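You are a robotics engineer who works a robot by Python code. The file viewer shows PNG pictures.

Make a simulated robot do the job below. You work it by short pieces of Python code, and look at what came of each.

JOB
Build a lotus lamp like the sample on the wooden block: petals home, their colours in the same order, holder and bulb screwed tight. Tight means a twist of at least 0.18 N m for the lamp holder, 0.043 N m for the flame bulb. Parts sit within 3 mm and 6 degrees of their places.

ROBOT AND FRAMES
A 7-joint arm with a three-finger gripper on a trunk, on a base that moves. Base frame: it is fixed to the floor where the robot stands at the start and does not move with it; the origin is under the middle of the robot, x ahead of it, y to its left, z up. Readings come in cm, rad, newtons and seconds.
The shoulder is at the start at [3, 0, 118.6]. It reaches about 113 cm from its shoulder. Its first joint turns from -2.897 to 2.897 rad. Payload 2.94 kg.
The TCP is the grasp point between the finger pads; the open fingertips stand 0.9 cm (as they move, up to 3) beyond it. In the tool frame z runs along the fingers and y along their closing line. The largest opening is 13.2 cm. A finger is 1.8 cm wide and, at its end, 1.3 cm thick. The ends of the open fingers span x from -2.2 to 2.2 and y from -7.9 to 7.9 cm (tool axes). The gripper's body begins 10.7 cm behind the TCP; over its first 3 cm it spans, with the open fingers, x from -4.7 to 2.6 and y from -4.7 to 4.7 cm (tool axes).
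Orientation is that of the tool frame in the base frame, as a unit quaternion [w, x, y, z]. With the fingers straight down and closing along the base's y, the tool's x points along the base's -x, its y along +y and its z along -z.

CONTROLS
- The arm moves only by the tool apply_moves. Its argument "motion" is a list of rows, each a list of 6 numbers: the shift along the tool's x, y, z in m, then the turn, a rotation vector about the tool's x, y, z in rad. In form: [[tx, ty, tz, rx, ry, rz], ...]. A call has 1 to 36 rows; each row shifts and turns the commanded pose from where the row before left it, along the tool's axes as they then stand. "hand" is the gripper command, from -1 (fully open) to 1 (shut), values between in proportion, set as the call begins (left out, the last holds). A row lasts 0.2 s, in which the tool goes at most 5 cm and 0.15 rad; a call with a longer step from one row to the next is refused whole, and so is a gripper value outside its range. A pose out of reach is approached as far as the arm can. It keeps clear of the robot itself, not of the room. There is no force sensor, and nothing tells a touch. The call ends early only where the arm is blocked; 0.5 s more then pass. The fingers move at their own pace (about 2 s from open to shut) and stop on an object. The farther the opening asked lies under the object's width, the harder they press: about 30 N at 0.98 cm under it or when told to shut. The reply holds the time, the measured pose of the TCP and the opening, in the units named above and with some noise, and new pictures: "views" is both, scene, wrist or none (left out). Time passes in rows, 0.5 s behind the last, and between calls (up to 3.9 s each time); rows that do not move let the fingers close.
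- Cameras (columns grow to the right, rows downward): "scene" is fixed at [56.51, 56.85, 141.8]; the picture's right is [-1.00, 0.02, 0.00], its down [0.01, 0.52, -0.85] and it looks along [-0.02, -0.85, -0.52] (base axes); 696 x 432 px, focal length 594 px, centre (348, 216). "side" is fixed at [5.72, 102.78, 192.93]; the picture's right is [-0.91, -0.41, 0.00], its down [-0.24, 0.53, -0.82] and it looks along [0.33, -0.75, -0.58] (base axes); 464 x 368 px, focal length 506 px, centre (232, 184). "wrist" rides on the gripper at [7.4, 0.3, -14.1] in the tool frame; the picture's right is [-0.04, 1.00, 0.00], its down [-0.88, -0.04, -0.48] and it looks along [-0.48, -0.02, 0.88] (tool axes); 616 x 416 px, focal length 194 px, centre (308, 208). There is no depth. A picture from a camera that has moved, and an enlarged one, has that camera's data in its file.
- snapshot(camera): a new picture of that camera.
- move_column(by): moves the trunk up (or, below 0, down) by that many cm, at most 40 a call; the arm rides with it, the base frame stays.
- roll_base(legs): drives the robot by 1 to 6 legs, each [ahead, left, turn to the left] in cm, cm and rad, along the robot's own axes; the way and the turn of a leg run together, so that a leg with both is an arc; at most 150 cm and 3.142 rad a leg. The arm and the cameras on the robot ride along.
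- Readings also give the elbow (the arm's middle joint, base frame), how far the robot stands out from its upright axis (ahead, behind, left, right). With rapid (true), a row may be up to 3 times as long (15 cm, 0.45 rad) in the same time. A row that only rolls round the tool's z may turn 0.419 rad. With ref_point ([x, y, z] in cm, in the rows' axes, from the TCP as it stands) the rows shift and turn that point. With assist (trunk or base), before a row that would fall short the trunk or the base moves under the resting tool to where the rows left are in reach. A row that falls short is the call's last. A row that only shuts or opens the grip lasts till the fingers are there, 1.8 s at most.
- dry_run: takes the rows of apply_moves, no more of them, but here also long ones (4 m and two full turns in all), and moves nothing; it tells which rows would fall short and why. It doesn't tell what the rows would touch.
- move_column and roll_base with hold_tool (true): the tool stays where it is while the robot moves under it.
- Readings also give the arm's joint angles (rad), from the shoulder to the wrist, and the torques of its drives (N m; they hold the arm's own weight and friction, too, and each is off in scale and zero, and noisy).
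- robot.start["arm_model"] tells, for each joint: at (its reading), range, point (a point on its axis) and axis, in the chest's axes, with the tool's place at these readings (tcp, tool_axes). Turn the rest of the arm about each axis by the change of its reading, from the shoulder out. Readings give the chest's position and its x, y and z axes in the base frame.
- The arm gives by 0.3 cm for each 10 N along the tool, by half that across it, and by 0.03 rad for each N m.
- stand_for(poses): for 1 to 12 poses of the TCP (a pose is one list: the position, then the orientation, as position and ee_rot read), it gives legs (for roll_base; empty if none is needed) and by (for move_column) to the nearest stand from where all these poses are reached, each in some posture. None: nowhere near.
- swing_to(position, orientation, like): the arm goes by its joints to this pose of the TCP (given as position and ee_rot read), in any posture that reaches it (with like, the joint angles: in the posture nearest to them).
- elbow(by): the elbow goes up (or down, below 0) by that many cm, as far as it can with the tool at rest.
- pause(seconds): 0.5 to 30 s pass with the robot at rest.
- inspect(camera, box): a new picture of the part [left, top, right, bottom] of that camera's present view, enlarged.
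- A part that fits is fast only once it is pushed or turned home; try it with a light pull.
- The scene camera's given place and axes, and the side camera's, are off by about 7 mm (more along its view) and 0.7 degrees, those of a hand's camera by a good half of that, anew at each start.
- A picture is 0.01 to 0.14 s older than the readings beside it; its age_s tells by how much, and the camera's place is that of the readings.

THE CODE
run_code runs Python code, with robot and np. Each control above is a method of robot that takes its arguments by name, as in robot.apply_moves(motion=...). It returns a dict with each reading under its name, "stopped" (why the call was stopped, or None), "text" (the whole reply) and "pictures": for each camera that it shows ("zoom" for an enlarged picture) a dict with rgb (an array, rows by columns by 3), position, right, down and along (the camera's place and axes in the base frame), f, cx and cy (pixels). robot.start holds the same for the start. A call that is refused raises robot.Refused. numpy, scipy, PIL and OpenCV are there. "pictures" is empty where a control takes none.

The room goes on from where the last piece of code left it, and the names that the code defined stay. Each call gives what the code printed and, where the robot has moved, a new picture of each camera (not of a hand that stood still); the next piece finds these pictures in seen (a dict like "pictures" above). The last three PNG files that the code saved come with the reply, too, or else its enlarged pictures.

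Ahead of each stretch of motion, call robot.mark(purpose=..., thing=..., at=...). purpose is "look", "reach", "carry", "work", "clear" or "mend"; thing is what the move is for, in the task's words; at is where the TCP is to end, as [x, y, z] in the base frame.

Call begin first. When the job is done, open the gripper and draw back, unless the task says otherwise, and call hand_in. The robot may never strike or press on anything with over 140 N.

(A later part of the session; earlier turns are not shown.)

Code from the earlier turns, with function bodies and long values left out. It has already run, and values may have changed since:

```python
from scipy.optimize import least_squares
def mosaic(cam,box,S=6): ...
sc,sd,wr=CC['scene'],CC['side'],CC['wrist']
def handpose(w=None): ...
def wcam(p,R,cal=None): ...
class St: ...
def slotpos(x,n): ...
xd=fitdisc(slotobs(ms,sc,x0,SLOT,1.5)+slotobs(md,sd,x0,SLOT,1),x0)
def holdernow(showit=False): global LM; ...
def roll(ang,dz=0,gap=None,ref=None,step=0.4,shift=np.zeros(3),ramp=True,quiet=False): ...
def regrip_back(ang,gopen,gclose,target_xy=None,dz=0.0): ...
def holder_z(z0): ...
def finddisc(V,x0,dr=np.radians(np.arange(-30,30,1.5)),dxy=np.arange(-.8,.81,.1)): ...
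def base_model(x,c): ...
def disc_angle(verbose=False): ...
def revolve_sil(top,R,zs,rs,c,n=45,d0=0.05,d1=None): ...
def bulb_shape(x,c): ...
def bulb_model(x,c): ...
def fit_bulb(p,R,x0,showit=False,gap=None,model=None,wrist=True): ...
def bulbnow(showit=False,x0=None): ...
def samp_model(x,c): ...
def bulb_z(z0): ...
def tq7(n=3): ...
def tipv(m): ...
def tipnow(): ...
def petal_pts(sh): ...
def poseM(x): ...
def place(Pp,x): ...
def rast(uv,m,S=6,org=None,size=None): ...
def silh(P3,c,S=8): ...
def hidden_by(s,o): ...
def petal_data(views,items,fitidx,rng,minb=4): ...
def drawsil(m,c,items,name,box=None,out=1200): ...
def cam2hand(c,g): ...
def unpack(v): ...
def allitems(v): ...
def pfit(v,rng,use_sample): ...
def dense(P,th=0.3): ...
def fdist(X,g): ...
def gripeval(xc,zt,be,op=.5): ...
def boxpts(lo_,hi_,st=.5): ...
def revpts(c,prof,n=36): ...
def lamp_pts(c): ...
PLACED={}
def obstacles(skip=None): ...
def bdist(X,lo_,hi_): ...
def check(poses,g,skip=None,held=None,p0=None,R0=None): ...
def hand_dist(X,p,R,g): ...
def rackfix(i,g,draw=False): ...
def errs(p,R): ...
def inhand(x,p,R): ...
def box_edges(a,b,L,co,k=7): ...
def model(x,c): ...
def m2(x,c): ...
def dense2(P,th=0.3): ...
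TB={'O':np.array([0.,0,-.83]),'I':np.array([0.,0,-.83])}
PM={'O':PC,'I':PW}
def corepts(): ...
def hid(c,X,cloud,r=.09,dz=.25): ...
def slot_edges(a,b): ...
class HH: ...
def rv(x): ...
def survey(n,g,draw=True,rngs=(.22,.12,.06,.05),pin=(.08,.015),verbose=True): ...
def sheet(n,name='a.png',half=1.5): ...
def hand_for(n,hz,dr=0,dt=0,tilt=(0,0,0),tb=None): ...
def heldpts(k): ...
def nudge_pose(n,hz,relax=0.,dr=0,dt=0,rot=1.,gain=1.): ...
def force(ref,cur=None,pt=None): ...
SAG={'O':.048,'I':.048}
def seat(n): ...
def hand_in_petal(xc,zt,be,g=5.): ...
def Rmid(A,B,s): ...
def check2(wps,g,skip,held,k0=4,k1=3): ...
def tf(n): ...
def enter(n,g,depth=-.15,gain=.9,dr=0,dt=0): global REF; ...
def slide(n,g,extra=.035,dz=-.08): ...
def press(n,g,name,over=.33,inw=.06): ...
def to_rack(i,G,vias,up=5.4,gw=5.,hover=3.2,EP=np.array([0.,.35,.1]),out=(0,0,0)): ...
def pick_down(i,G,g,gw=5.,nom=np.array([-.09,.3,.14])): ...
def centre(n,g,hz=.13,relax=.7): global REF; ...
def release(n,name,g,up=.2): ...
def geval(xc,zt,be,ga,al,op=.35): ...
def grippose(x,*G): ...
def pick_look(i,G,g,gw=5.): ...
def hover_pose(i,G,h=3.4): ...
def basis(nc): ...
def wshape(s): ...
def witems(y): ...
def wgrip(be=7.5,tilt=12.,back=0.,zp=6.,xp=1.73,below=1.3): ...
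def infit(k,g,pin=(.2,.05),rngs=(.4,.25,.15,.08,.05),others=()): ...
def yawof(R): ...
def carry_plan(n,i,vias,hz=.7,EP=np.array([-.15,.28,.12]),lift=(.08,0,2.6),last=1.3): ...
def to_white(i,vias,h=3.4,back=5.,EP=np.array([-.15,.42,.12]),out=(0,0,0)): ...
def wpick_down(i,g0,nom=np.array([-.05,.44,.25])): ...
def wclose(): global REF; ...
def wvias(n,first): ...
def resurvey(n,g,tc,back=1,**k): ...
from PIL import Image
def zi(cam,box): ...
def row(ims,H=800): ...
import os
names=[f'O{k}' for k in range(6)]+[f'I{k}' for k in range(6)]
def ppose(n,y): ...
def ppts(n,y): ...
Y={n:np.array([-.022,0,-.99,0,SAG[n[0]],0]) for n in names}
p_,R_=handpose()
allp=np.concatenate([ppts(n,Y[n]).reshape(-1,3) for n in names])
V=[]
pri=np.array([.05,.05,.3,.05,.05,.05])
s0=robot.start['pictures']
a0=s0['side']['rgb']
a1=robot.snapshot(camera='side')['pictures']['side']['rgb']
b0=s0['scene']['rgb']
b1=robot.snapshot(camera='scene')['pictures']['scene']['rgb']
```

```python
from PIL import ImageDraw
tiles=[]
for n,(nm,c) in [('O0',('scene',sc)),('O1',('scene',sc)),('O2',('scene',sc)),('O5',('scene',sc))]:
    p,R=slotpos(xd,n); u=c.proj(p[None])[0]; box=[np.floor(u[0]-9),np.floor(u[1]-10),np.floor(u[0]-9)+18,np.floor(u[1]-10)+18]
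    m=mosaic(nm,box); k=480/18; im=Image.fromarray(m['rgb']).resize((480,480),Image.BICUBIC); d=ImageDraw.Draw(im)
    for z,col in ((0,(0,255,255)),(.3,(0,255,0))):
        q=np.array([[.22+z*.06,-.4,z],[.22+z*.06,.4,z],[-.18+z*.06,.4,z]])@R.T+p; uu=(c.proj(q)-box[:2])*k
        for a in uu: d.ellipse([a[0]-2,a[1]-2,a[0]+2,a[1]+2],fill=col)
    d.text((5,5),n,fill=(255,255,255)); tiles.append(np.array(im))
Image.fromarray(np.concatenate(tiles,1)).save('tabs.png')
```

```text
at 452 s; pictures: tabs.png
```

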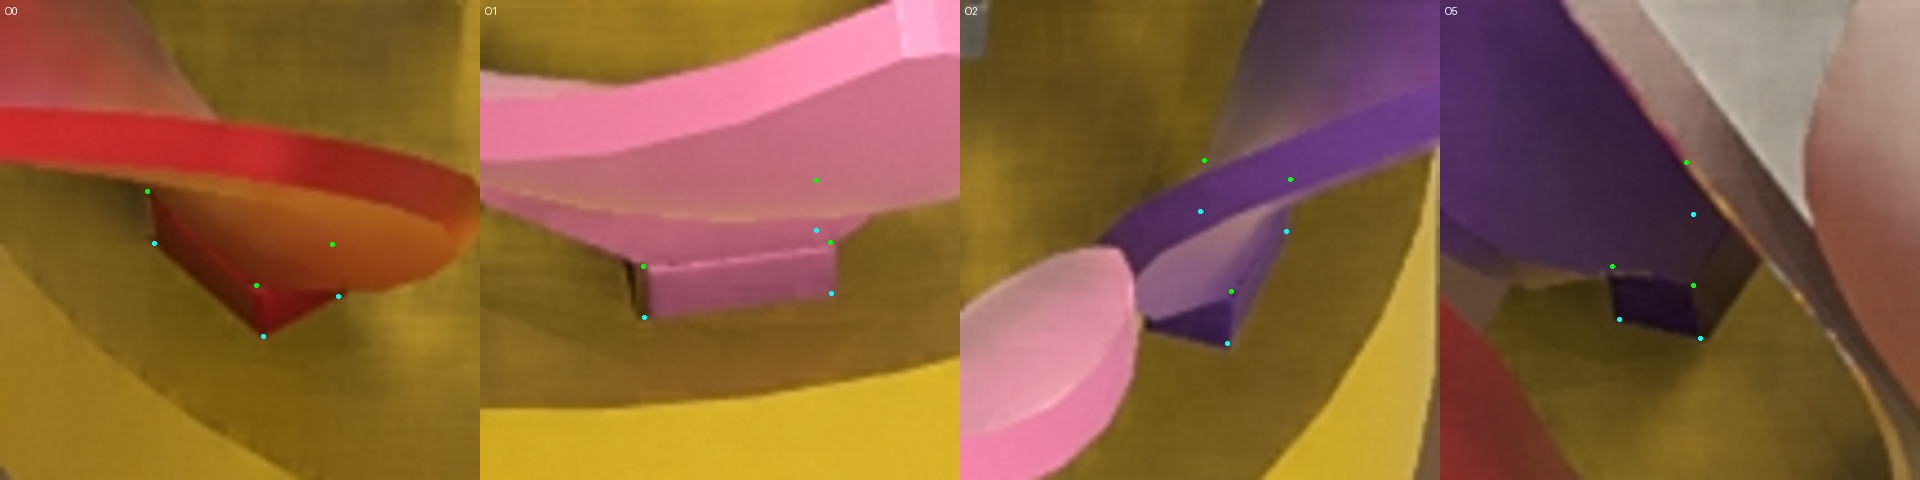

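Request:
hand_in()

```text
Handed in.
```

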